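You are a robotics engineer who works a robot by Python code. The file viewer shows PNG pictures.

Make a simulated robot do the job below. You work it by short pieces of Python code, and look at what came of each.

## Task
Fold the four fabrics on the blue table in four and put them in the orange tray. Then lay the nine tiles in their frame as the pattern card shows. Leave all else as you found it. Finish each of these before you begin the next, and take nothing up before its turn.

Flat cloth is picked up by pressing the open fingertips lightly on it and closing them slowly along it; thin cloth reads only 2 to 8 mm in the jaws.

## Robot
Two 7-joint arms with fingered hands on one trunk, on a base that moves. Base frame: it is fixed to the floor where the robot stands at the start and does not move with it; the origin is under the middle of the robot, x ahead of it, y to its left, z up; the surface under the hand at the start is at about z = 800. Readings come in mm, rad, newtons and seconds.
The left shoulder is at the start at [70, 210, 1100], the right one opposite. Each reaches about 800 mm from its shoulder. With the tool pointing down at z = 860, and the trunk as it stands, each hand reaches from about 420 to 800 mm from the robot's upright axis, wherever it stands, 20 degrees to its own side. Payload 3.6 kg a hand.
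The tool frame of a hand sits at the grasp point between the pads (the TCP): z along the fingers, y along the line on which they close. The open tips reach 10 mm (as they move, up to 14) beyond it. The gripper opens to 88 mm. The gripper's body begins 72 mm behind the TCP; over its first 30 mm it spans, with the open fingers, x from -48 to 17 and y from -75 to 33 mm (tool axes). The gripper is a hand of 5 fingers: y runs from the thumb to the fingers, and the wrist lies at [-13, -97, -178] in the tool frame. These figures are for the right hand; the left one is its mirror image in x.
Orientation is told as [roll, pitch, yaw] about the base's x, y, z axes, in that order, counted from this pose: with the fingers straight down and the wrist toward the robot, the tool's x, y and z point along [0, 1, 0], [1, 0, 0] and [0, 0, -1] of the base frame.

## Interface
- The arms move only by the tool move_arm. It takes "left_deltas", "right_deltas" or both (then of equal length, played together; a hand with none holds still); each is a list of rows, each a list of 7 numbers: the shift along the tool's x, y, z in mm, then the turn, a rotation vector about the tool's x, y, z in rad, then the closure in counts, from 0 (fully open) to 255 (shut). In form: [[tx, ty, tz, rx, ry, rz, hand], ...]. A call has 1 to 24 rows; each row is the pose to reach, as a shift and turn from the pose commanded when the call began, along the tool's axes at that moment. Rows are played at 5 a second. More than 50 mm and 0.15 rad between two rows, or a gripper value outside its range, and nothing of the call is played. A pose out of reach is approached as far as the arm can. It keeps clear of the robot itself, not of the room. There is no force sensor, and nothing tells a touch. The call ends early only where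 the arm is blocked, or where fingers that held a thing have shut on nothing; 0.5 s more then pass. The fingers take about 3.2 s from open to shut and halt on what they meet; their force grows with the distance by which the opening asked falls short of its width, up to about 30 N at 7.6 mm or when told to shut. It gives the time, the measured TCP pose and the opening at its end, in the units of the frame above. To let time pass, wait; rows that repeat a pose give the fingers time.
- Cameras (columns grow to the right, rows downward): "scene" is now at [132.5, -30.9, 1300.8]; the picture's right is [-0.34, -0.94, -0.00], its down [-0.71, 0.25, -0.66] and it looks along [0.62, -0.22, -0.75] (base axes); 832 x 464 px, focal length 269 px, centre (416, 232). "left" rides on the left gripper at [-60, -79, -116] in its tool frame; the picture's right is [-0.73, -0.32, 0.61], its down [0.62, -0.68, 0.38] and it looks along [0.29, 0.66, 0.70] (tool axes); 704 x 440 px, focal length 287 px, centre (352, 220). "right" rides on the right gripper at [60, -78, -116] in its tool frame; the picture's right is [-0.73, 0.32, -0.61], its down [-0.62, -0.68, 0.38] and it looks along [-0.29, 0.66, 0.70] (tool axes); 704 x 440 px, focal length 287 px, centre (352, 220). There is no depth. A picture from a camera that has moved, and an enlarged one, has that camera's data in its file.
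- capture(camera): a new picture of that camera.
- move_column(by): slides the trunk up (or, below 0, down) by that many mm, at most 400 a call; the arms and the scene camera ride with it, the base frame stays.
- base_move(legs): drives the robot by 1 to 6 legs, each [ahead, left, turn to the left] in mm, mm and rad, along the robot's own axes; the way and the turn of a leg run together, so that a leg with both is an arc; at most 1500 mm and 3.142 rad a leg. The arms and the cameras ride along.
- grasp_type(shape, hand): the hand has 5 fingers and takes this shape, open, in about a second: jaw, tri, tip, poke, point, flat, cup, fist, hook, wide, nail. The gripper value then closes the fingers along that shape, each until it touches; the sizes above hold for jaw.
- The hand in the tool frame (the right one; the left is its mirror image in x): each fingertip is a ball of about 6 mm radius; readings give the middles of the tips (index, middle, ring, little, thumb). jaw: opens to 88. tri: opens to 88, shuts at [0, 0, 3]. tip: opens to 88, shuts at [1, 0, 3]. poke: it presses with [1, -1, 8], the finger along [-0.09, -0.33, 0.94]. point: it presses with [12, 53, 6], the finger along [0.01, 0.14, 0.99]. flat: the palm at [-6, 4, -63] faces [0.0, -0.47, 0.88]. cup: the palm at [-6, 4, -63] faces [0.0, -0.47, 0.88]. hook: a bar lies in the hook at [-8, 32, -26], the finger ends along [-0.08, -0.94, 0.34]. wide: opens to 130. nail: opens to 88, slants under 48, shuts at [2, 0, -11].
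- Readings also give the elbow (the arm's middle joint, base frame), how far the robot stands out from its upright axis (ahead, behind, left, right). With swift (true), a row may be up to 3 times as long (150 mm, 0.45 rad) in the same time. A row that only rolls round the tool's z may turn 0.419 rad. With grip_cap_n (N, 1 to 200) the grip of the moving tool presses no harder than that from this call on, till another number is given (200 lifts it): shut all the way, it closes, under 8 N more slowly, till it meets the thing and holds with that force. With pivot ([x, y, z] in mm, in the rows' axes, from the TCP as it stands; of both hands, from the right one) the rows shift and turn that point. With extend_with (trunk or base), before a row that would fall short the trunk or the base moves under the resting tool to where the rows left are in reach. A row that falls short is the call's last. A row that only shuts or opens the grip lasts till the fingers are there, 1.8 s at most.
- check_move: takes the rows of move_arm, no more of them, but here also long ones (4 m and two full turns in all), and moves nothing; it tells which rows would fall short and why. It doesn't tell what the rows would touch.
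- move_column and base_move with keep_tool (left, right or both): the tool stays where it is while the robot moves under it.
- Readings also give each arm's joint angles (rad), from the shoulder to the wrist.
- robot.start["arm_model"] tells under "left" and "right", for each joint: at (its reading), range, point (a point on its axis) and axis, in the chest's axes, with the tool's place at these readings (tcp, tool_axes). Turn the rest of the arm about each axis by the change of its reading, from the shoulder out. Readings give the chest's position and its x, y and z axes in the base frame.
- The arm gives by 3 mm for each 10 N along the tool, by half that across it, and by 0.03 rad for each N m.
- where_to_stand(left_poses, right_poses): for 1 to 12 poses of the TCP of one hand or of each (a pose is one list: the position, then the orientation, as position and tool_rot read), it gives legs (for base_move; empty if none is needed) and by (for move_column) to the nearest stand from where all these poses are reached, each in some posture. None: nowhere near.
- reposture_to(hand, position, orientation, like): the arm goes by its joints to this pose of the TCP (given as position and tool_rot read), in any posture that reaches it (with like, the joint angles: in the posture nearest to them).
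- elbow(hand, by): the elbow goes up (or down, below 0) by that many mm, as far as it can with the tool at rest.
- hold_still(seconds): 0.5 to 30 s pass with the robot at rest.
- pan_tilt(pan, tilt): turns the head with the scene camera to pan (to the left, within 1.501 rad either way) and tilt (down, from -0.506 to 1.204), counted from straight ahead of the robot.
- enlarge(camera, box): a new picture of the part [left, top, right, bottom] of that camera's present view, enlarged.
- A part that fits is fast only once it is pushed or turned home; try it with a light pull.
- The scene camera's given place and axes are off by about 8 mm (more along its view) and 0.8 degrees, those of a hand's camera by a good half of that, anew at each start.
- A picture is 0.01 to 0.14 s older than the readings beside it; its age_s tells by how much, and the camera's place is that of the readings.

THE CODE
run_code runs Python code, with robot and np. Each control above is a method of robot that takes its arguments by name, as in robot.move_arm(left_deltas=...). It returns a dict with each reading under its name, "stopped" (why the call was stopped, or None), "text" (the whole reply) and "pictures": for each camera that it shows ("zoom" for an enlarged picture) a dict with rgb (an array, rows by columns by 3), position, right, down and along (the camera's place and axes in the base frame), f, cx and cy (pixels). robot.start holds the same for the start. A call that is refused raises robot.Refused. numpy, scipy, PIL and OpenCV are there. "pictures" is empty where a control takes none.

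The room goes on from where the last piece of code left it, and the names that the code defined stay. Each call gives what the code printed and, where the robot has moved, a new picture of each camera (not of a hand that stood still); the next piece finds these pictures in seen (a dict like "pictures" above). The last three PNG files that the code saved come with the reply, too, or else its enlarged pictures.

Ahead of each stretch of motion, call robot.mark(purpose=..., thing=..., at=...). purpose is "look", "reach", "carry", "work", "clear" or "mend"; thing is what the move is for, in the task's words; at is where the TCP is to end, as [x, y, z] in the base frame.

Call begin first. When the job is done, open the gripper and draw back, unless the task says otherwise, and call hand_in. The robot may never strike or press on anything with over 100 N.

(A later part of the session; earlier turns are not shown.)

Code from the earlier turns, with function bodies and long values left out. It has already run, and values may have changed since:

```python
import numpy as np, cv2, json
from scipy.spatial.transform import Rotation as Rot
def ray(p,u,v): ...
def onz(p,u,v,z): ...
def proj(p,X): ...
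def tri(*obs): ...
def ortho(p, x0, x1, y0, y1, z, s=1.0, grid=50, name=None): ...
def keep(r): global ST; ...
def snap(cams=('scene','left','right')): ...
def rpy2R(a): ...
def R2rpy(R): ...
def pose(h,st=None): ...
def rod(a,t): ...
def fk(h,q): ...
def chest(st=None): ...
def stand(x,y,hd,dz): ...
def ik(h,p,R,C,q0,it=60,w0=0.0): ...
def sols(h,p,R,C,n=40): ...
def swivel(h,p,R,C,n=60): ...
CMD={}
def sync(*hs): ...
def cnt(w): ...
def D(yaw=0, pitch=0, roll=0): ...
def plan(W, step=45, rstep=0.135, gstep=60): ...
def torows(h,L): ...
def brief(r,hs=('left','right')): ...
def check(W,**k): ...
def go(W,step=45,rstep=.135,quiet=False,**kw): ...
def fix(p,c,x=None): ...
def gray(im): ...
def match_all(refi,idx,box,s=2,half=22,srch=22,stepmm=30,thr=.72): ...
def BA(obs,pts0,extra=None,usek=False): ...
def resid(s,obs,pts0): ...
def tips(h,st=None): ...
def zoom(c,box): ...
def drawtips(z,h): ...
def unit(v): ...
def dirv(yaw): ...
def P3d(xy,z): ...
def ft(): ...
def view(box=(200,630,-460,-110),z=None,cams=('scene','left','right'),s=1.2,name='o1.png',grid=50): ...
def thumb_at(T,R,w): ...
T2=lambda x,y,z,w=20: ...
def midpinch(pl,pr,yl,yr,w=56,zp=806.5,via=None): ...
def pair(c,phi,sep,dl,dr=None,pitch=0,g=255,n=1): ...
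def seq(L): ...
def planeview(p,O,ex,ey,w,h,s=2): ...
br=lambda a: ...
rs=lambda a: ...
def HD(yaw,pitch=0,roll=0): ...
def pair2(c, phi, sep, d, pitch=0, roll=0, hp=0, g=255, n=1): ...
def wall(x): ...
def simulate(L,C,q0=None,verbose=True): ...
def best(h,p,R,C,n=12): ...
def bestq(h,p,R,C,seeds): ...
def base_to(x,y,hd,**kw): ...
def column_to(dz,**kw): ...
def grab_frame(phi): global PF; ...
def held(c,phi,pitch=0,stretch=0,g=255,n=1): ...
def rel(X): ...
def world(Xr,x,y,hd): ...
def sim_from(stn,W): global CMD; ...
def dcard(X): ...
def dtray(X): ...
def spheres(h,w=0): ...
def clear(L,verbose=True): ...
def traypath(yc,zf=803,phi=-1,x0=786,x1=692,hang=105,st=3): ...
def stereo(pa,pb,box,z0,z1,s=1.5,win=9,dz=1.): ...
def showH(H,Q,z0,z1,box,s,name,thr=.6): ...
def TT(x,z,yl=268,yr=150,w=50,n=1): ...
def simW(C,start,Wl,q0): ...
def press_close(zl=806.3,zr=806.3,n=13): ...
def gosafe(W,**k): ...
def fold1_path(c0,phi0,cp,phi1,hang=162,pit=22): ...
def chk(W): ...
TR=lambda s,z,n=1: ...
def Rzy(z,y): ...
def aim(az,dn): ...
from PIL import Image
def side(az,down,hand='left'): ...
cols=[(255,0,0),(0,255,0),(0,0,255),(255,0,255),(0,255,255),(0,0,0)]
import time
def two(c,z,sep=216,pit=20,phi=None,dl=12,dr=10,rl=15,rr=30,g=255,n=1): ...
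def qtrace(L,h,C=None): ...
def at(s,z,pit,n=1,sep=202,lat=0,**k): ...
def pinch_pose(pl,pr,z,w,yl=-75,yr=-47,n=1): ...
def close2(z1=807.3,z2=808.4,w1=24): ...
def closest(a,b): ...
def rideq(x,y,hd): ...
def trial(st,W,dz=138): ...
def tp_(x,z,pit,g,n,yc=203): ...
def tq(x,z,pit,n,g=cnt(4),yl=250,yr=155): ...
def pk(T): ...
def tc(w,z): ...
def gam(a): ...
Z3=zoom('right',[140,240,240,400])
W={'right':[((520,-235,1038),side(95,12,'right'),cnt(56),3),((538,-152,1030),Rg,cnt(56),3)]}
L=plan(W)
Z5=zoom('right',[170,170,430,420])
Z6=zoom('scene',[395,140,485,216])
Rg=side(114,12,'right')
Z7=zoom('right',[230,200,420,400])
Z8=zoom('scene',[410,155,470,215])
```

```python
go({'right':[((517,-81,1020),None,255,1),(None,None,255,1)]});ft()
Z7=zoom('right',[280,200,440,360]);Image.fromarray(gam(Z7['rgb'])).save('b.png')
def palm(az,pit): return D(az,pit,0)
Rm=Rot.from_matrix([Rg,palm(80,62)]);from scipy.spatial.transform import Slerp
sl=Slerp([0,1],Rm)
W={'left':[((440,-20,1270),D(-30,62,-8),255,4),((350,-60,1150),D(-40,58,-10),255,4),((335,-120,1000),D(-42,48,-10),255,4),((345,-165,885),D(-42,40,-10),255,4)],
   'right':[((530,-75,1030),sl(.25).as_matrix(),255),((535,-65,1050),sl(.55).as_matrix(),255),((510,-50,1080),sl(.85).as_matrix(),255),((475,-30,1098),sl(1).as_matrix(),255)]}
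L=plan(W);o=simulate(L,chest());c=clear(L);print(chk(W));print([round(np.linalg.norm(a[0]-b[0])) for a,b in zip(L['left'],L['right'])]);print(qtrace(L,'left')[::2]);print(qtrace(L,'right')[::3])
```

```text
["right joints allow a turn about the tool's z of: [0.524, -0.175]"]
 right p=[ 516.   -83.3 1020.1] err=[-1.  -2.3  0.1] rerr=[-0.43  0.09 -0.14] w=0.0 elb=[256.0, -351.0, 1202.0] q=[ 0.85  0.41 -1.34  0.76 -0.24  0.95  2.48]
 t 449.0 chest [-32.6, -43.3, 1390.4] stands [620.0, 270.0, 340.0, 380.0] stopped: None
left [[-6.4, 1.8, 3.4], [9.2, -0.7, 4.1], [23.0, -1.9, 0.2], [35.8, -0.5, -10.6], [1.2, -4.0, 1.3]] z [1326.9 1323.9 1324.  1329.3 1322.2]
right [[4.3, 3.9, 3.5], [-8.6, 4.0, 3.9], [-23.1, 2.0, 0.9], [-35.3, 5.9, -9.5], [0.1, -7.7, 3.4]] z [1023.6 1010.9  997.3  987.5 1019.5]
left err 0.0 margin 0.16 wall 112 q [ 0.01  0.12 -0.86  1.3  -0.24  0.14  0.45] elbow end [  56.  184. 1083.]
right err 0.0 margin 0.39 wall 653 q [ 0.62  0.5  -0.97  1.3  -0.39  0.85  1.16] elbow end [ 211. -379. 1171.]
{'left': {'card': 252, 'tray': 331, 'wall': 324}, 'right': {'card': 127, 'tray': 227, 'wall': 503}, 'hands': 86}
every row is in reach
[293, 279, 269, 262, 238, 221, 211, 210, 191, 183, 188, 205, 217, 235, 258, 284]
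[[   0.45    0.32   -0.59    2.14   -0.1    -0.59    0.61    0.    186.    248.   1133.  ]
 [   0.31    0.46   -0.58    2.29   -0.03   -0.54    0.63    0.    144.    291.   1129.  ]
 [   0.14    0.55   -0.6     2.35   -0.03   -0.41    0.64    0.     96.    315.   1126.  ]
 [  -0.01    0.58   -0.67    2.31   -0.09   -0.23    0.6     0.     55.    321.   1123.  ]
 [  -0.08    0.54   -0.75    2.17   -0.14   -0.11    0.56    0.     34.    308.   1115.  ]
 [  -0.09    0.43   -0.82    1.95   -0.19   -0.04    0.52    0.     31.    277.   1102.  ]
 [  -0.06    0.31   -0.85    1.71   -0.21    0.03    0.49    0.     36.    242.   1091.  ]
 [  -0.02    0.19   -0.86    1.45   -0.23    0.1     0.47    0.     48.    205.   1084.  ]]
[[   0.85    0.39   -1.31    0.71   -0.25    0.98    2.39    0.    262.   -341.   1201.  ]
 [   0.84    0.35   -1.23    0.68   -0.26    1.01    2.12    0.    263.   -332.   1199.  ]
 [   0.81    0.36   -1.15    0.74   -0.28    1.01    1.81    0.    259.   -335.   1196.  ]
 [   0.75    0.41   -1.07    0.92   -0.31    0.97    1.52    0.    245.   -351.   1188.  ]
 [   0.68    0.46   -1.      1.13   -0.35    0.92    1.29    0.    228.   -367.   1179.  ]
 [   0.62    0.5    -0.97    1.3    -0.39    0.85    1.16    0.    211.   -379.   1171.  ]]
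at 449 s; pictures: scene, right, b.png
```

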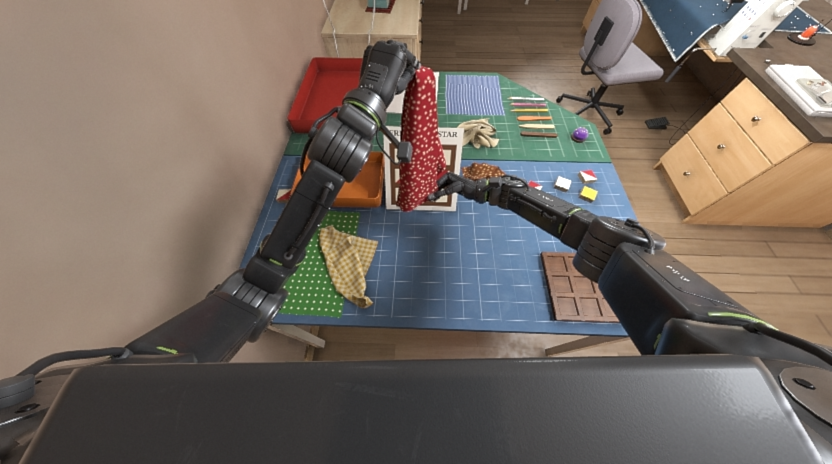

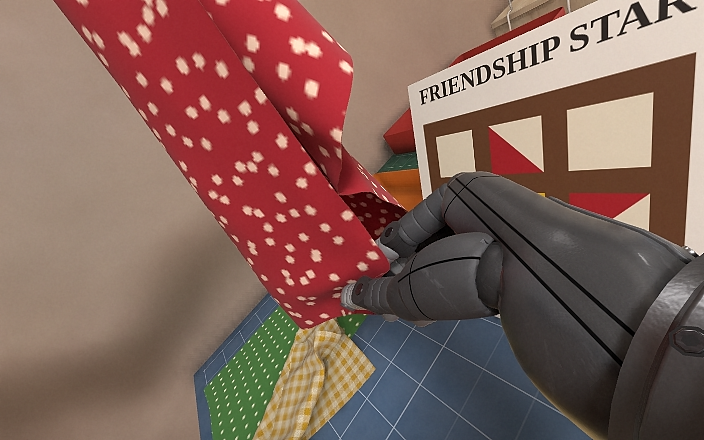

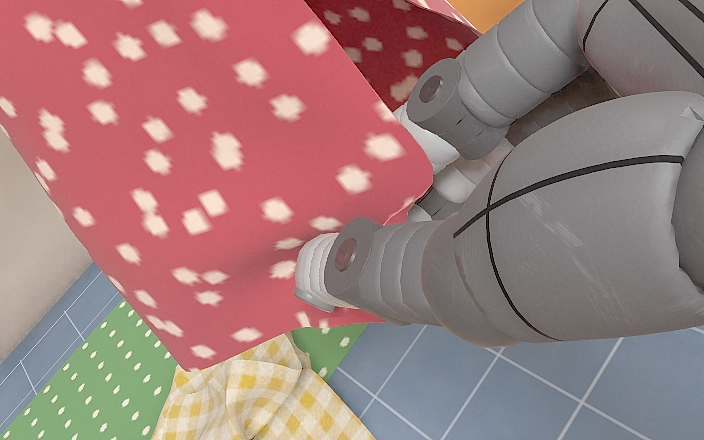

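```python
robot.mark(purpose='work',thing='red fabric',at=[345,-165,885])
go(W)
time.sleep(.5)
Z8=zoom('scene',[370,170,520,320]);Image.fromarray(gam(Z8['rgb'])).save('a.png')
```

```text
["left joints allow a turn about the tool's z of: [4.887, -0.349]", "right joints allow a turn about the tool's z of: [4.538, -4.189]"]
 left p=[ 347.6 -162.4  885.4] err=[2.6 2.6 0.4] rerr=[-0.33 -0.17 -0.25] w=0.0 elb=[57.0, 187.0, 1084.0] q=[ 0.02  0.13 -0.87  1.3  -0.17  0.15  0.41]
 right p=[ 473.5  -33.  1098.1] err=[-1.5 -3.   0.1] rerr=[-0.22 -0.35  0.25] w=0.0 elb=[205.0, -382.0, 1170.0] q=[ 0.6   0.51 -0.96  1.32 -0.39  0.84  1.16]
 t 453.3 chest [-34.0, -43.4, 1390.4] stands [560.0, 270.0, 300.0, 420.0] stopped: None
at 454 s; pictures: scene, right, left, a.png
```

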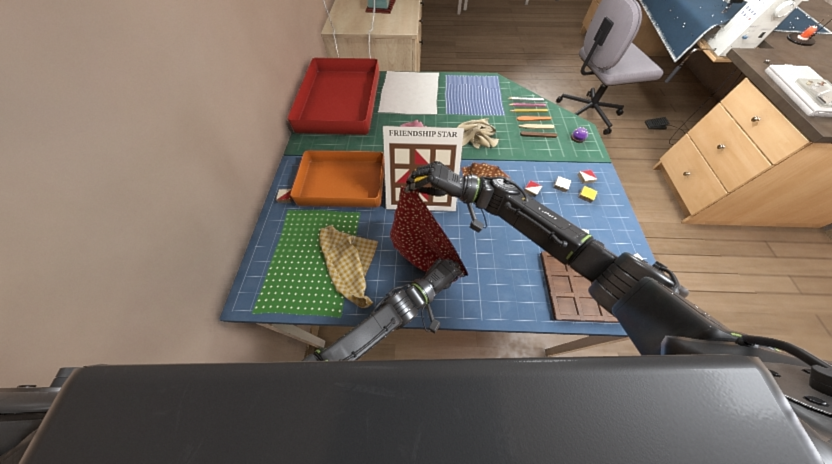

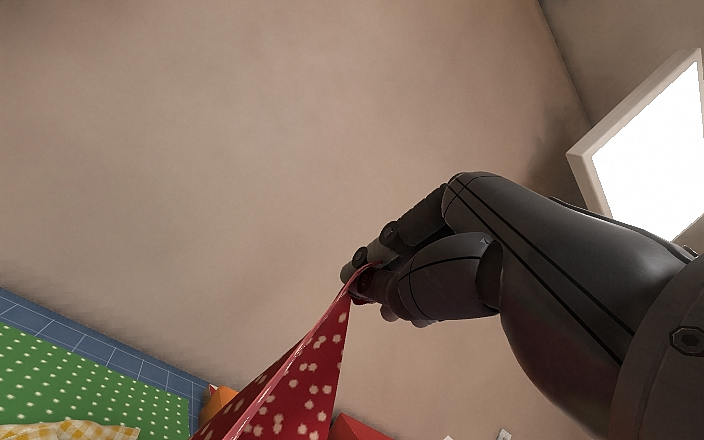

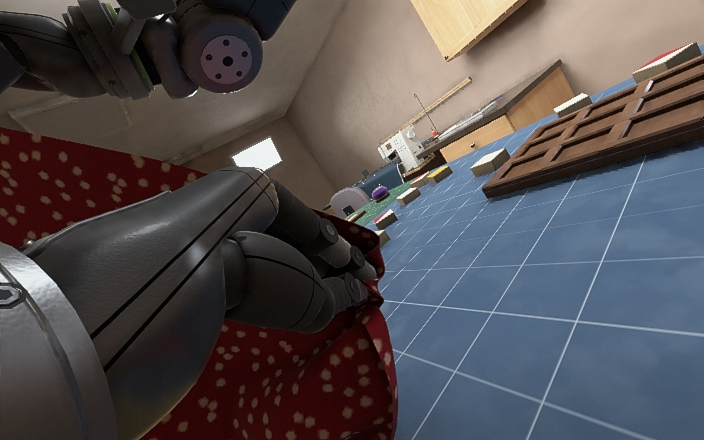

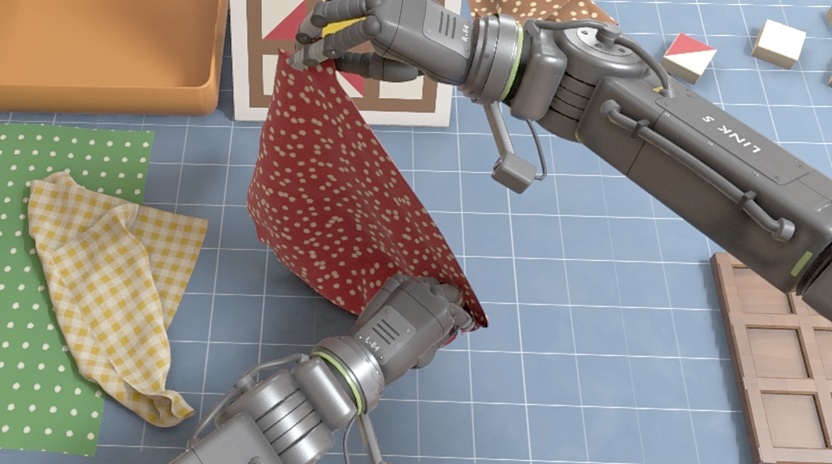

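```python
print(onz(Z8,250,212,865),onz(Z8,260,238,850))
W={'left':[((350,-158,885),None,cnt(30),2),((318,-112,915),D(-42,45,-10),cnt(45),2),((330,10,955),side(-62,38),cnt(58),4),((440,125,935),side(-100,30),cnt(58),4)]}
L=plan(W);o=simulate(L,chest());c=clear(L);c_=chk(W);print(c_)
assert 'every row' in c_ and o['left']['wall']>10
robot.mark(purpose='reach',thing='red fabric',at=[440,125,935])
go(W);time.sleep(.5)
Z8=zoom('scene',[360,170,490,300]);Image.fromarray(gam(Z8['rgb'])).save('a.png')
Pl=fix(snap(['left'])['left'],'left');Image.fromarray(gam(Pl['rgb'])).save('b.png')
```

```text
[469.56  27.7  865.  ] [448.63  18.54 850.  ]
left err 0.0 margin 0.35 wall 32 q [ 1.01  0.8  -2.07  1.22  0.73  0.63  1.63] elbow end [ 224.  371. 1255.]
{'left': {'card': 191, 'tray': 151, 'wall': 134}}
every row is in reach
["left joints allow a turn about the tool's z of: [0.698, -0.873]"]
 left p=[443.3 126.  933.1] err=[ 3.3  1.  -1.9] rerr=[-0.23 -0.22 -0.  ] w=57.9 elb=[215.0, 372.0, 1248.0] q=[ 0.96  0.81 -1.97  1.21  0.64  0.61  1.69]
 t 459.8 chest [-33.0, -42.1, 1389.8] stands [560.0, 270.0, 490.0, 420.0] stopped: None
at 460 s; pictures: scene, left, a.png, b.png
```

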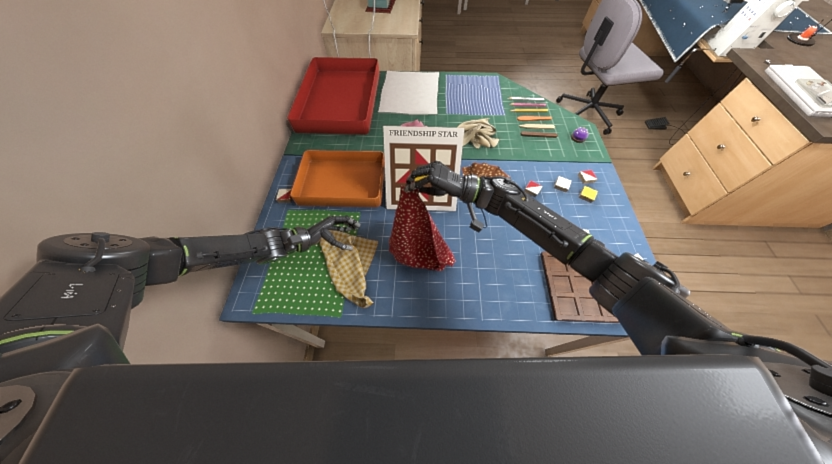

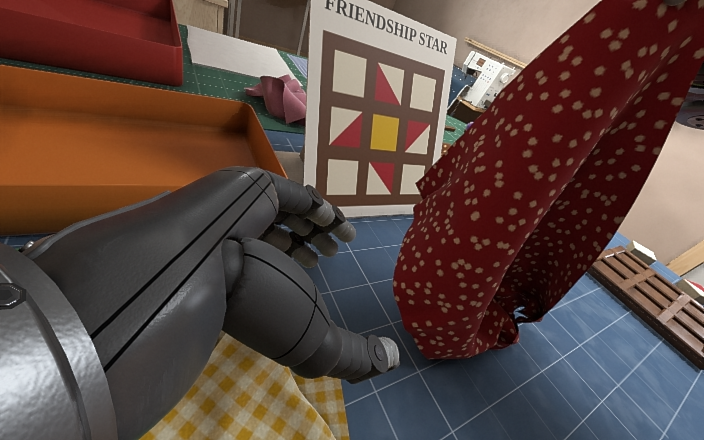

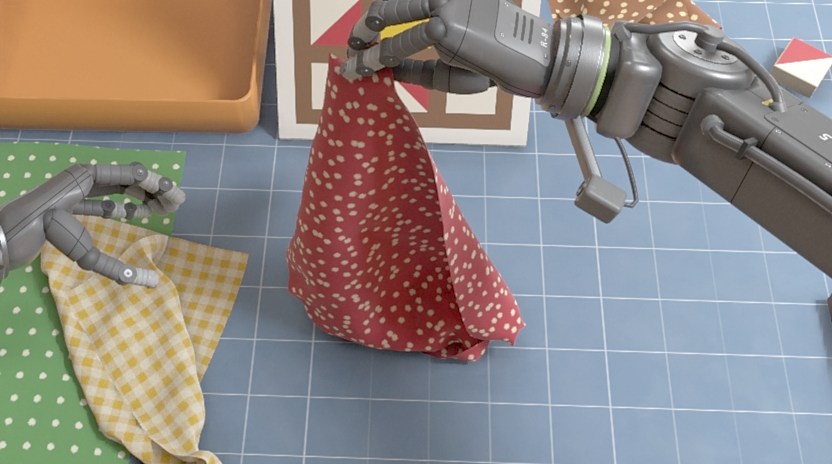

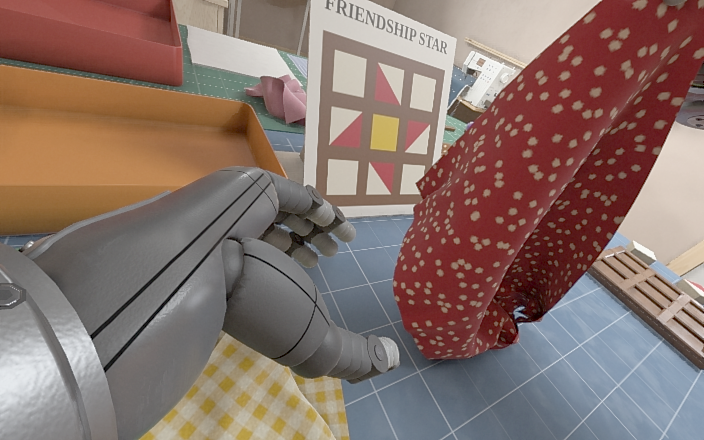

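```python
Z9=zoom('left',[370,110,530,290]);Image.fromarray(gam(Z9['rgb'])).save('b.png')
A=pose('right')[0]
for uv in((417,185),(424,197),(414,213),(396,270),(450,148),(500,100)):
    o,d=ray(Pl,*uv);print(uv,[((o+d*t).round().tolist(),round(np.linalg.norm(o+d*t-A))) for t in(280,310,340,370)])
Pr=fix(snap(['right'])['right'],'right');Image.fromarray(gam(Pr['rgb'])).save('a.png')
```

```text
(417, 185) [([530.0, 2.0, 929.0], 181), ([546.0, -20.0, 917.0], 196), ([562.0, -42.0, 904.0], 214), ([578.0, -64.0, 892.0], 234)]
(424, 197) [([519.0, -2.0, 923.0], 183), ([534.0, -25.0, 910.0], 198), ([549.0, -47.0, 897.0], 216), ([564.0, -70.0, 884.0], 236)]
(414, 213) [([515.0, 5.0, 908.0], 198), ([529.0, -17.0, 893.0], 213), ([543.0, -39.0, 878.0], 231), ([558.0, -60.0, 863.0], 252)]
(396, 270) [([485.0, 24.0, 863.0], 242), ([497.0, 4.0, 843.0], 259), ([508.0, -15.0, 824.0], 278), ([519.0, -35.0, 804.0], 298)]
(450, 148) [([531.0, -15.0, 969.0], 143), ([548.0, -39.0, 961.0], 156), ([564.0, -63.0, 953.0], 174), ([580.0, -87.0, 944.0], 195)]
(500, 100) [([525.0, -31.0, 1018.0], 95), ([540.0, -56.0, 1015.0], 109), ([556.0, -82.0, 1012.0], 129), ([571.0, -107.0, 1009.0], 152)]
at 460 s; pictures: b.png, a.png
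```

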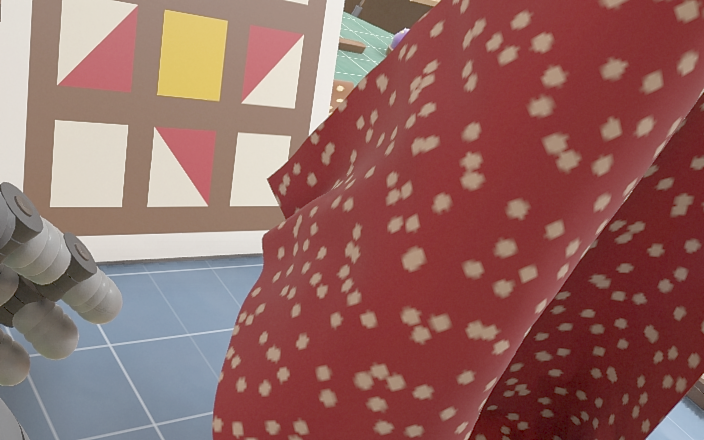

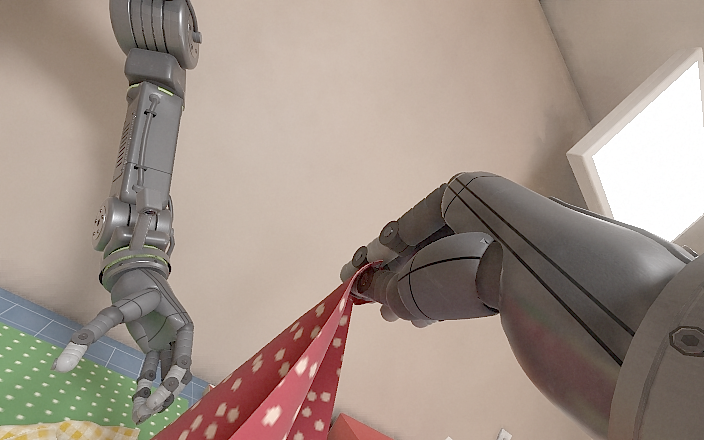

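```python
sync('left')
W={'right':[((410,-5,1100),D(100,58,0),255,4),((345,-5,1100),D(120,52,-8),255,4)],
   'left':[((465,130,938),side(-110,34),cnt(58)),((480,125,940),side(-122,38),cnt(58))]}
L=plan(W);o=simulate(L,chest());c=clear(L);c_=chk(W);print(c_)
assert 'every row' in c_ and o['left']['wall']>10
robot.mark(purpose='work',thing='red fabric',at=[345,-5,1100])
go(W);time.sleep(1)
Z8=zoom('scene',[350,180,490,320]);Image.fromarray(gam(Z8['rgb'])).save('a.png')
Pl=fix(snap(['left'])['left'],'left');Image.fromarray(gam(Pl['rgb'])).save('b.png')
```

```text
right err 0.0 margin 0.30 wall 606 q [ 0.77  0.55 -1.22  1.49 -0.59  1.11  1.3 ] elbow end [ 234. -387. 1199.]
left err 0.0 margin 0.33 wall 61 q [ 1.13  0.53 -2.24  0.75  0.34  0.97  1.96] elbow end [ 277.  304. 1254.]
{'right': {'card': 231, 'tray': 298, 'wall': 472}, 'left': {'card': 152, 'tray': 112, 'wall': 124}, 'hands': 188}
every row is in reach
["left joints allow a turn about the tool's z of: [0.175, -0.698]", "right joints allow a turn about the tool's z of: [4.712, -6.283]"]
 right p=[ 343.5   -5.5 1099.7] err=[-1.5 -0.5 -0.3] rerr=[ 0.22 -0.46  0.09] w=0.0 elb=[231.0, -393.0, 1199.0] q=[ 0.77  0.56 -1.23  1.51 -0.59  1.09  1.31]
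 left p=[480.2 125.6 940.3] err=[0.2 0.6 0.3] rerr=[ 0.33 -0.08 -0.1 ] w=57.9 elb=[275.0, 304.0, 1256.0] q=[ 1.13  0.54 -2.23  0.75  0.33  0.97  1.96]
 t 462.9 chest [-32.5, -42.2, 1389.8] stands [590.0, 270.0, 420.0, 420.0] stopped: None
at 464 s; pictures: scene, right, left, a.png, b.png
```

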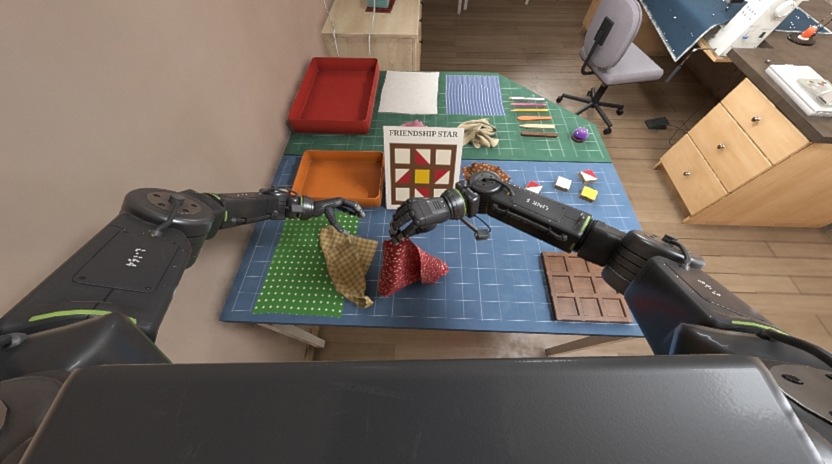

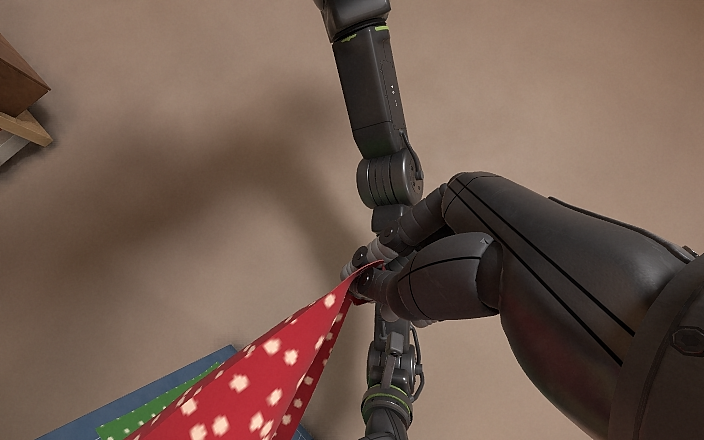

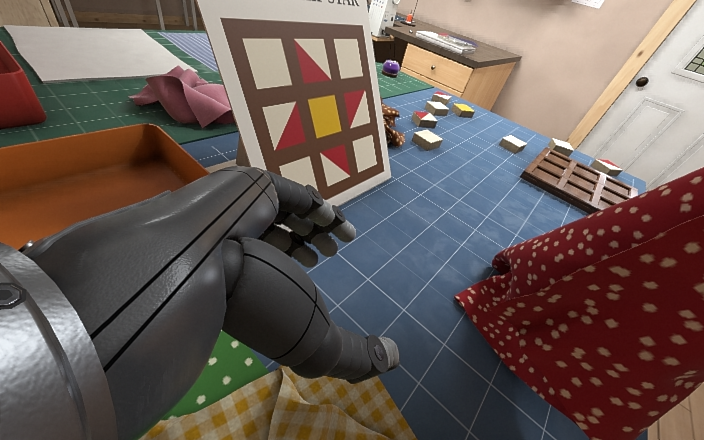

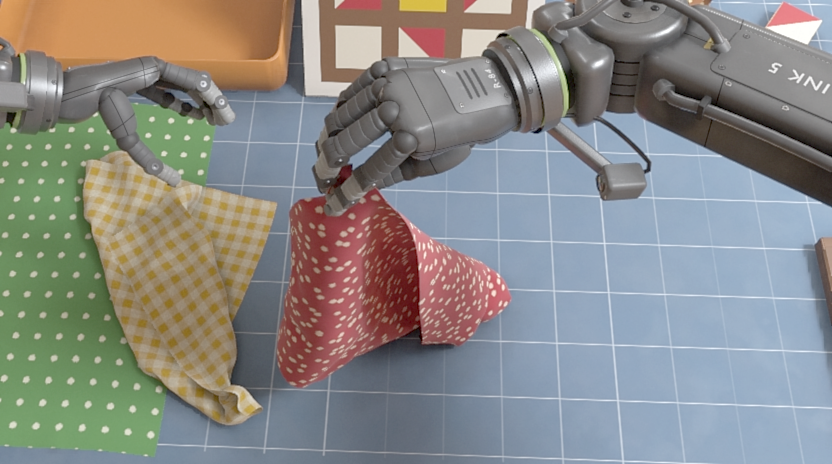

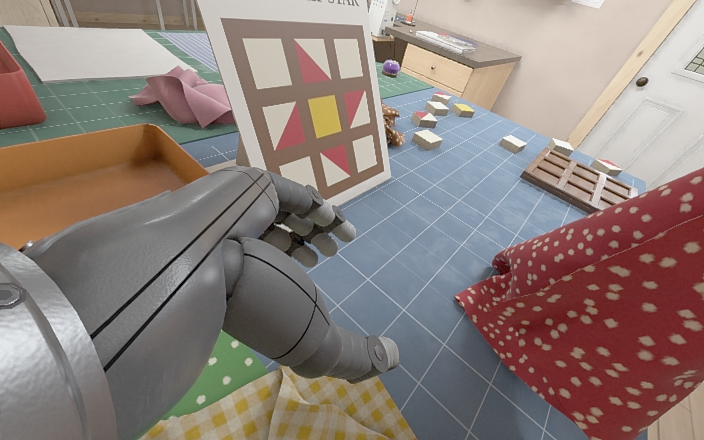

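```python
Z9=zoom('left',[430,230,630,420]);Image.fromarray(gam(Z9['rgb'])).save('b.png')
Z10=zoom('scene',[370,225,430,305]);Image.fromarray(gam(Z10['rgb'])).save('a.png')
A=pose('right')[0]
X,e=tri((Pl,455,297),(Z8,292,208));print(X,e,np.linalg.norm(X-A))
for uv in((455,297),(470,318),(500,360),(550,410),(500,276),(560,268)):
    o,d=ray(Pl,*uv);print(uv,[((o+d*t).round().tolist(),round(np.linalg.norm(o+d*t-A))) for t in(260,280,300,320)])
```

```text
[434.67  50.08 901.34] [2.2, 2.2] 225.27129678228746
(455, 297) [([431.0, 29.0, 878.0], 241), ([430.0, 15.0, 864.0], 252), ([429.0, 1.0, 849.0], 265), ([428.0, -13.0, 835.0], 278)]
(470, 318) [([413.0, 35.0, 874.0], 239), ([411.0, 21.0, 860.0], 251), ([409.0, 7.0, 845.0], 263), ([406.0, -6.0, 831.0], 276)]
(500, 360) [([382.0, 47.0, 871.0], 238), ([377.0, 35.0, 856.0], 250), ([373.0, 22.0, 841.0], 262), ([368.0, 10.0, 826.0], 275)]
(550, 410) [([347.0, 60.0, 875.0], 234), ([339.0, 48.0, 861.0], 245), ([332.0, 36.0, 846.0], 257), ([324.0, 25.0, 832.0], 270)]
(500, 276) [([414.0, 7.0, 905.0], 208), ([411.0, -9.0, 893.0], 218), ([409.0, -24.0, 880.0], 230), ([406.0, -40.0, 868.0], 242)]
(560, 268) [([386.0, -5.0, 931.0], 174), ([382.0, -22.0, 921.0], 184), ([377.0, -39.0, 911.0], 195), ([373.0, -55.0, 901.0], 207)]
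at 465 s; pictures: b.png, a.png
```

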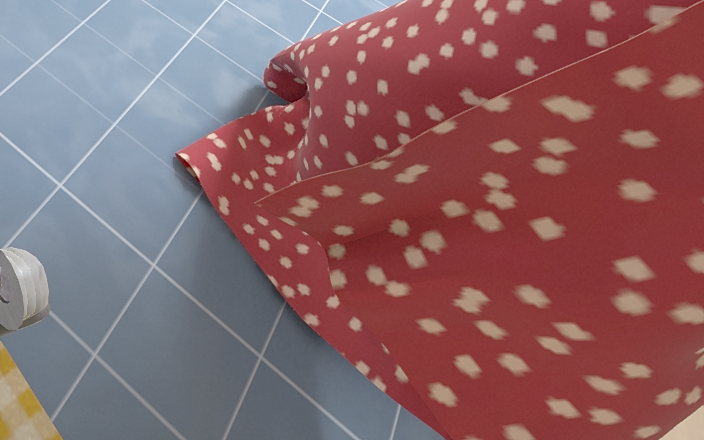

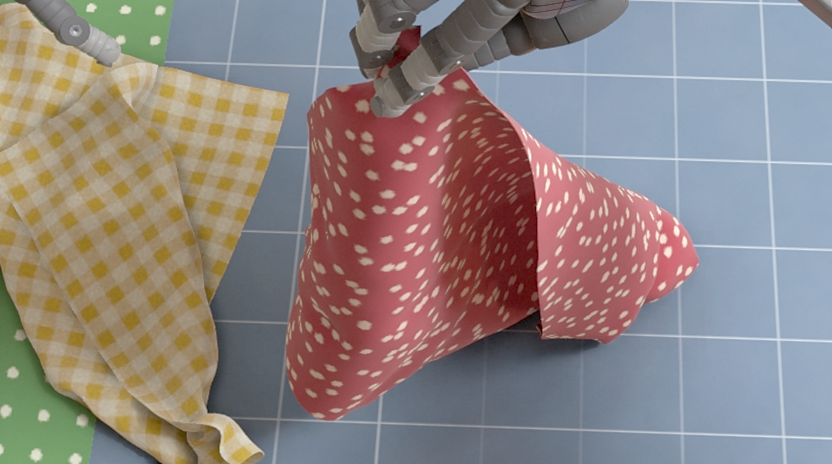

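```python
a=gam(Z10['rgb']).copy()
for (u,v),c in zip([(255,203),(325,250),(338,310),(400,380),(375,160),(480,105)],cols):
    o,d=ray(Z9,u,v)
    for t in range(200,330,10):
        uv=proj(Z10,[o+d*t])[0];cv2.circle(a,(int(uv[0]),int(uv[1])),2 if t%50 else 5,c,-1)
    print((u,v),[((o+d*t).round().tolist(),round(np.linalg.norm(o+d*t-A))) for t in(230,250,270,290)])
Image.fromarray(a).save('a.png')
```

```text
(255, 203) [([408.0, 50.0, 902.0], 215), ([405.0, 36.0, 888.0], 224), ([402.0, 22.0, 874.0], 234), ([399.0, 8.0, 860.0], 246)]
(325, 250) [([388.0, 53.0, 906.0], 208), ([383.0, 39.0, 892.0], 216), ([378.0, 25.0, 878.0], 226), ([373.0, 11.0, 865.0], 238)]
(338, 310) [([378.0, 63.0, 900.0], 214), ([373.0, 50.0, 886.0], 223), ([367.0, 37.0, 871.0], 233), ([361.0, 24.0, 857.0], 245)]
(400, 380) [([361.0, 71.0, 901.0], 214), ([354.0, 58.0, 887.0], 223), ([347.0, 46.0, 873.0], 233), ([340.0, 34.0, 859.0], 244)]
(375, 160) [([391.0, 33.0, 927.0], 183), ([386.0, 18.0, 915.0], 191), ([382.0, 2.0, 903.0], 200), ([377.0, -13.0, 891.0], 211)]
(480, 105) [([381.0, 20.0, 951.0], 155), ([375.0, 4.0, 941.0], 162), ([370.0, -13.0, 932.0], 170), ([364.0, -30.0, 922.0], 181)]
at 465 s; pictures: a.png
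```

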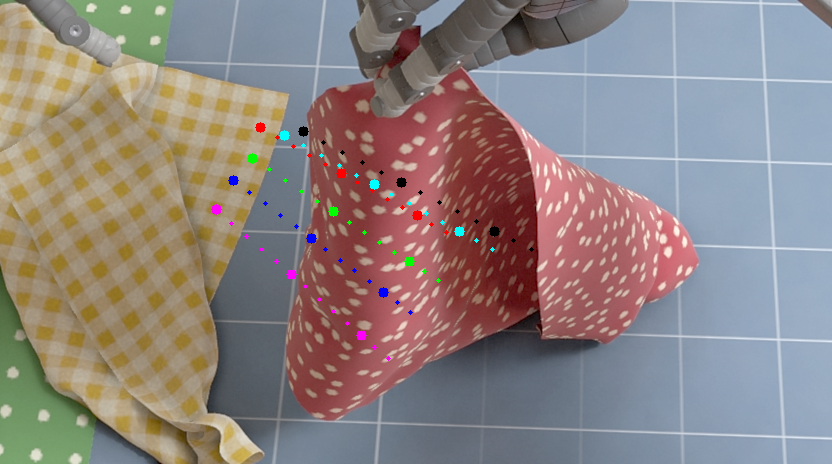

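```python
for az,dn in((-140,42),(-150,48),(-158,55)):
    Rg=side(az,dn);W={'left':[((440,80,925),Rg,cnt(58),3),((390,33,897),Rg,cnt(58),3)]}
    L=plan(W);o=simulate(L,chest(),verbose=False)['left'];L['right']=[(CMD['right'][0],CMD['right'][1],255)]*len(L['left']);print(az,dn,round(o['err']),round(o['margin'],2),round(o['wall']),clear(L,False)['hands'],chk(W))
```

```text
-140 42 0 0.27 131 115 every row is in reach
-150 48 0 0.22 133 109 every row is in reach
-158 55 0 0.19 130 103 every row is in reach
at 465 s; pictures: scene
```

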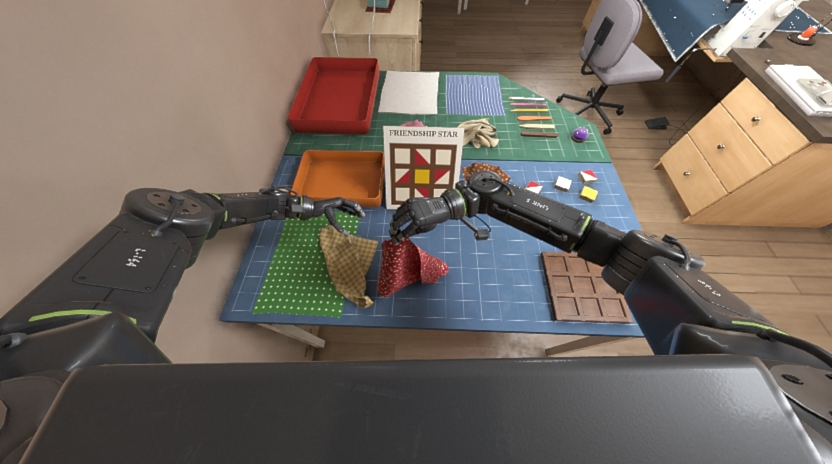

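```python
Rg=side(-147,43)
W={'left':[((450,90,928),side(-140,42),cnt(58),2),((425,48,908),Rg,cnt(58),2)]}
robot.mark(purpose='reach',thing='red fabric',at=[390,33,895])
go(W)
Z11=zoom('left',[330,220,560,420]);Image.fromarray(gam(Z11['rgb'])).save('b.png')
Z12=zoom('scene',[350,215,420,305]);Image.fromarray(gam(Z12['rgb'])).save('a.png')
```

```text
["left joints allow a turn about the tool's z of: [0.0, -0.873]"]
 left p=[424.2  48.4 907.7] err=[-0.8  0.4 -0.3] rerr=[ 0.16 -0.38 -0.16] w=57.9 elb=[287.0, 243.0, 1233.0] q=[ 1.07  0.33 -2.2   0.65  0.04  1.07  1.91]
 t 466.5 chest [-32.5, -42.4, 1390.6] stands [580.0, 270.0, 360.0, 420.0] stopped: None
at 467 s; pictures: scene, left, b.png, a.png
```

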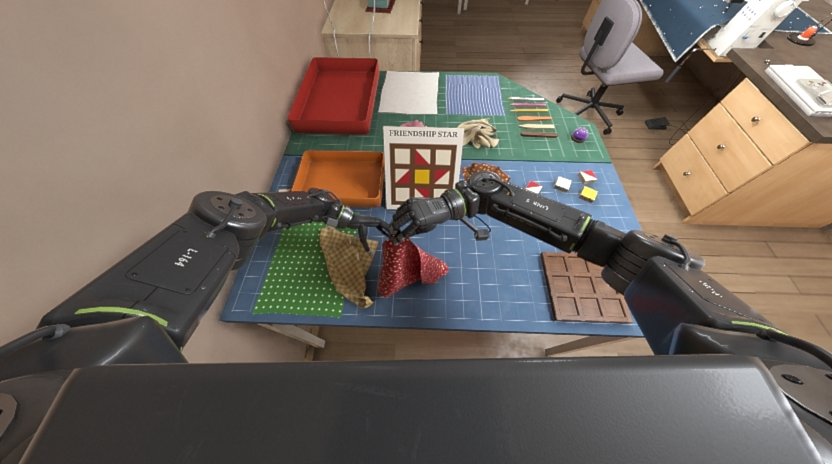

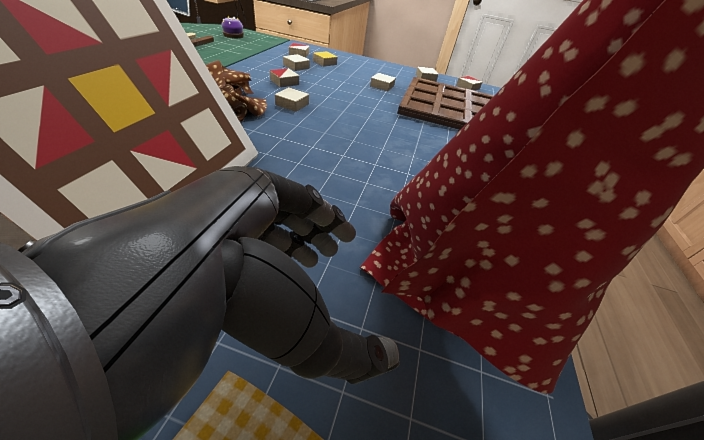

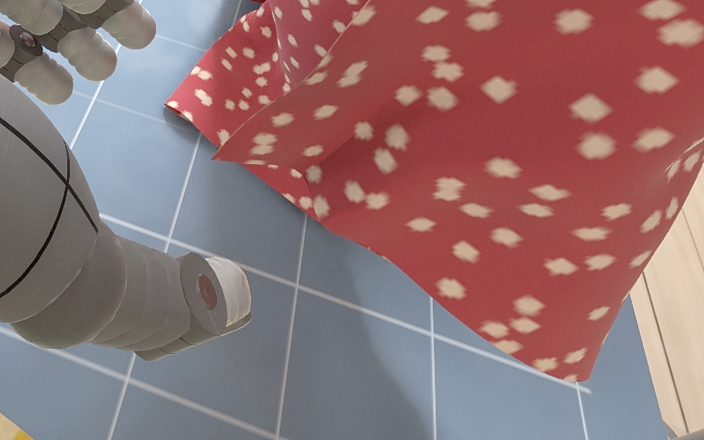

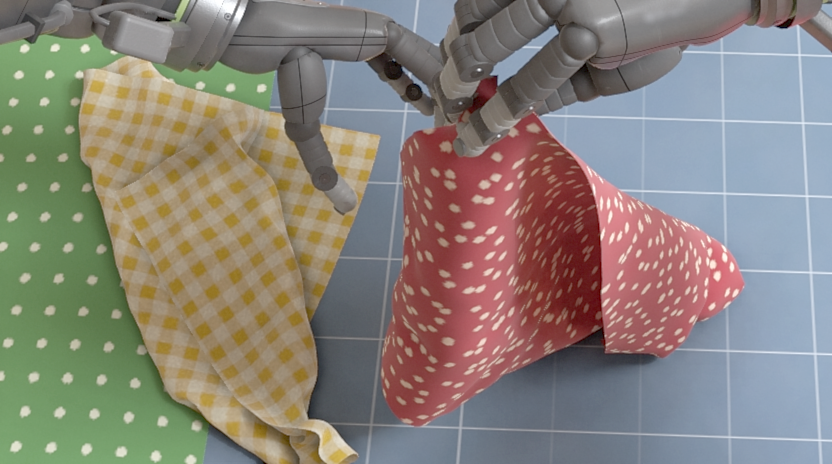

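```python
for k,(a,b) in {'D':((255,203),(213,158)),'d1':((305,207),(263,143)),'d2':((332,191),(283,119)),'d3':((372,198),(325,111)),'d4':((342,230),(314,151)),'d5':((412,173),(353,73)),'edge':((325,250),(305,170)),'d6':((375,274),(354,190))}.items():
    X,e=tri((Z9,*a),(Z11,*b));print(k,X.round(),e,round(np.linalg.norm(X-A)))
```

```text
D [407.  37. 890.] [1.4, 1.4] 223
d1 [395.  33. 897.] [1.4, 1.4] 213
d2 [393.  32. 908.] [1.1, 1.1] 202
d3 [384.  28. 911.] [1.0, 1.0] 196
d4 [380.  25. 890.] [0.7, 0.7] 215
d5 [382.  28. 926.] [0.9, 0.9] 181
edge [378.  21. 874.] [1.2, 1.2] 230
d6 [370.  35. 892.] [0.9, 0.9] 213
at 467 s; pictures: none, as the robot has not moved
```

```python
go({'left':[((404,37,898),None,cnt(46),2),((390,29.5,895.5),None,cnt(40),2),(None,None,255,1),(None,None,255,1)]})
Z11=zoom('left',[290,210,470,380]);Image.fromarray(gam(Z11['rgb'])).save('b.png')
PHI=28;f=dirv(PHI);s_=dirv(PHI+90);cp=P3d((430,-75),0)
def hang_pose(s,z,pit,sep,n=1,lat=0,g=255,yr=45,dl=20,rl=15,phi=None):
    T=two(cp+f*s+s_*lat,z,sep=sep,pit=pit,dl=dl,rl=rl,g=g,n=n,phi=phi)
    ph=PHI if phi is None else phi
    T['right']=(T['right'][0],D(ph+yr,42+0*pit,0),g,n);return T
mid1={'left':((400,55,945),side(-112,42),None,4),'right':((385,-30,1105),D(110,50,-5),None,4)}
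mid2={'left':((440,55,1050),side(-55,40),None,4),'right':((480,-90,1135),D(90,48,0),None,4)}
T=hang_pose(120,1168,58,212,n=5)
W=seq([mid1,mid2,T]);L=plan(W);o=simulate(L,chest());clear(L);print(chk(W),T['left'][0],T['right'][0])
print([round(np.linalg.norm(a[0]-b[0])) for a,b in zip(L['left'],L['right'])])
```

```text
["left joints allow a turn about the tool's z of: [0.349, -0.698]"]
 left p=[389.1  29.7 896. ] err=[-0.9  0.2  0.5] rerr=[ 0.16 -0.38 -0.16] w=0.0 elb=[280.0, 264.0, 1234.0] q=[ 1.06  0.4  -2.15  0.88 -0.03  0.9   1.9 ]
 t 470.0 chest [-32.6, -42.7, 1390.8] stands [550.0, 270.0, 380.0, 420.0] stopped: None
left err 0.0 margin 0.08 wall 32 q [ 0.52  0.66 -1.13  2.17 -0.79 -1.32  1.27] elbow end [ 174.  337. 1172.]
right err 0.0 margin 0.31 wall 613 q [ 1.06  0.62 -1.17  1.16 -0.6   0.8   1.64] elbow end [ 273. -407. 1271.]
{'left': {'card': 192, 'tray': 171, 'wall': 212}, 'right': {'card': 184, 'tray': 339, 'wall': 478}, 'hands': 115}
every row is in reach [ 486.19   74.93 1168.  ] [ 585.72 -112.26 1168.  ]
[204, 197, 191, 186, 182, 177, 173, 170, 168, 168, 168, 170, 173, 174, 176, 178, 181, 185, 189, 194, 200, 206, 212]
at 470 s; pictures: scene, left, b.png
```

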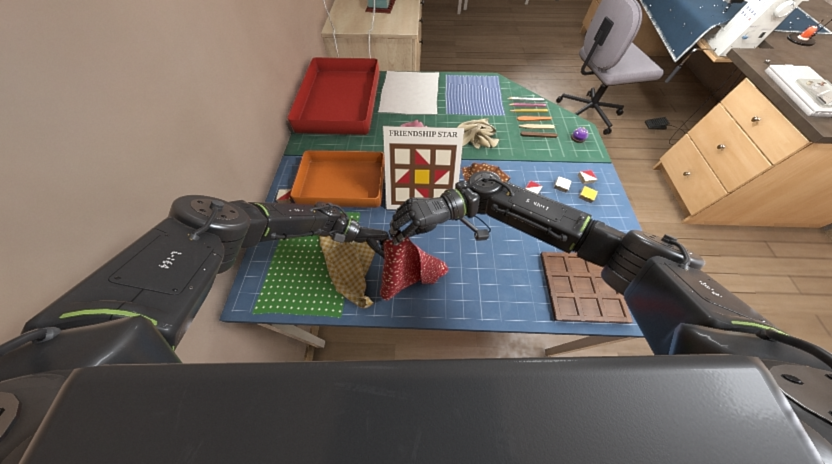

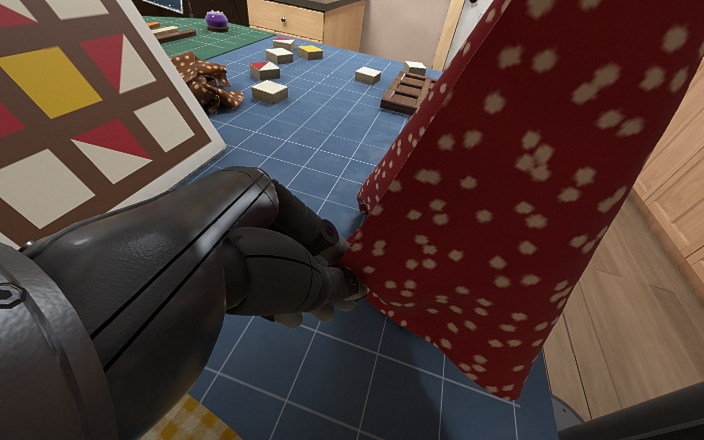

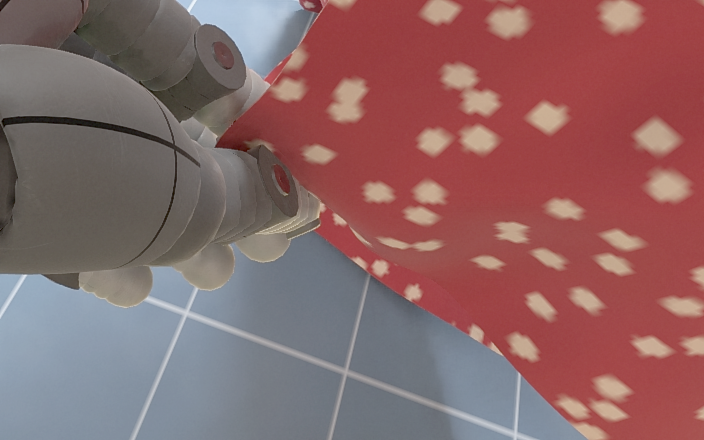

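```python
cp=P3d((440,-125),0)
mid2={'left':((440,30,1050),side(-55,40),None,4),'right':((475,-110,1135),D(90,48,0),None,4)}
T=hang_pose(102,1168,58,207,n=5)
W=seq([mid1,mid2,T]);L=plan(W);o=simulate(L,chest());clear(L);c_=chk(W);print(c_,T['left'][0],T['right'][0])
assert 'every row' in c_ and o['left']['wall']>10
robot.mark(purpose='work',thing='red fabric',at=list(map(float,T['left'][0])))
go(W);time.sleep(1)
Zs=zoom('scene',[340,130,520,270]);Image.fromarray(gam(Zs['rgb'])).save('a.png')
```

```text
left err 0.0 margin 0.03 wall 35 q [ 0.51  0.45 -1.16  2.09 -0.86 -1.38  1.17] elbow end [ 186.  279. 1145.]
right err 0.0 margin 0.31 wall 613 q [ 1.03  0.71 -1.12  1.15 -0.56  0.9   1.6 ] elbow end [ 255. -433. 1274.]
{'left': {'card': 192, 'tray': 171, 'wall': 212}, 'right': {'card': 187, 'tray': 343, 'wall': 478}, 'hands': 115}
every row is in reach [ 481.47   14.27 1168.  ] [ 578.65 -168.5  1168.  ]
["left joints allow a turn about the tool's z of: [4.363, -0.873]", "right joints allow a turn about the tool's z of: [3.665, -0.524]"]
 left p=[ 481.6   13.3 1168.5] err=[ 0.13 -0.97  0.5 ] rerr=[-0.04  0.13  0.2 ] w=0.0 elb=[132.0, 245.0, 1109.0] q=[ 0.28  0.33 -0.91  2.09 -0.95 -1.18  0.99]
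 right p=[ 575.8 -171.3 1167.9] err=[-2.85 -2.8  -0.1 ] rerr=[-0.17 -0.12  0.13] w=0.0 elb=[250.0, -439.0, 1274.0] q=[ 1.03  0.73 -1.12  1.19 -0.56  0.89  1.6 ]
 t 479.3 chest [-33.0, -43.8, 1390.3] stands [660.0, 270.0, 360.0, 470.0] stopped: None
at 480 s; pictures: scene, right, left, a.png
```

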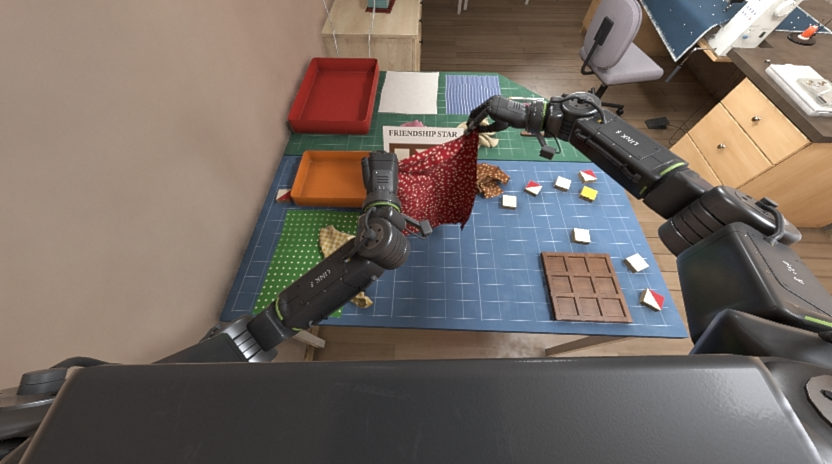

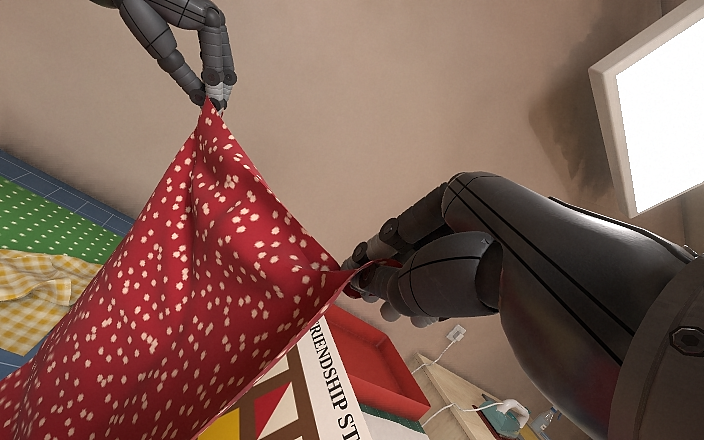

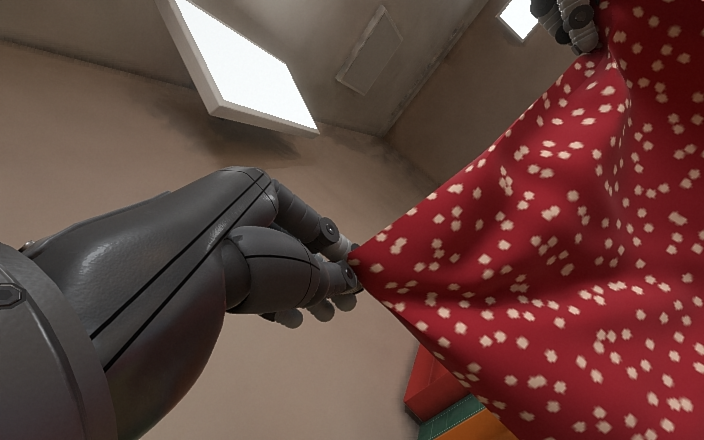

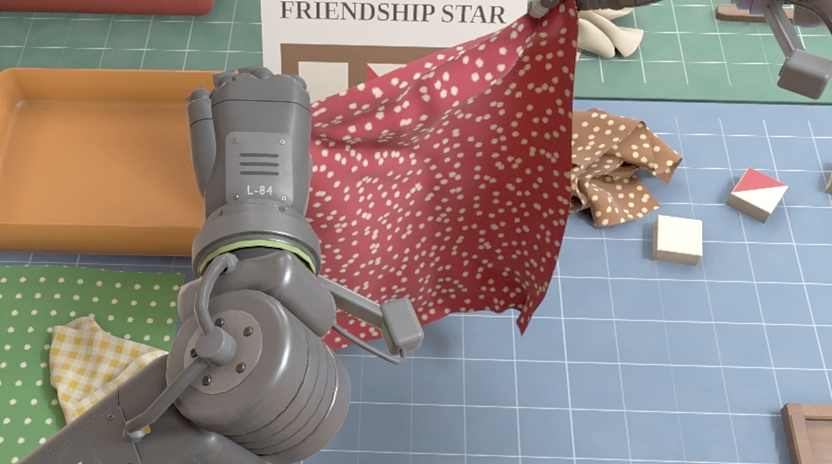

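```python
Zs=zoom('scene',[385,190,485,245]);Image.fromarray(gam(Zs['rgb'])).save('a.png')
print(onz(Zs,640,335,835))
Z1=zoom('right',[290,215,440,330]);Image.fromarray(gam(Z1['rgb'])).save('b.png')
Z2=zoom('left',[520,0,704,115]);Image.fromarray(gam(Z2['rgb'])).save('c.png')
```

```text
[ 513.72 -194.08  835.  ]
at 481 s; pictures: a.png, b.png, c.png
```

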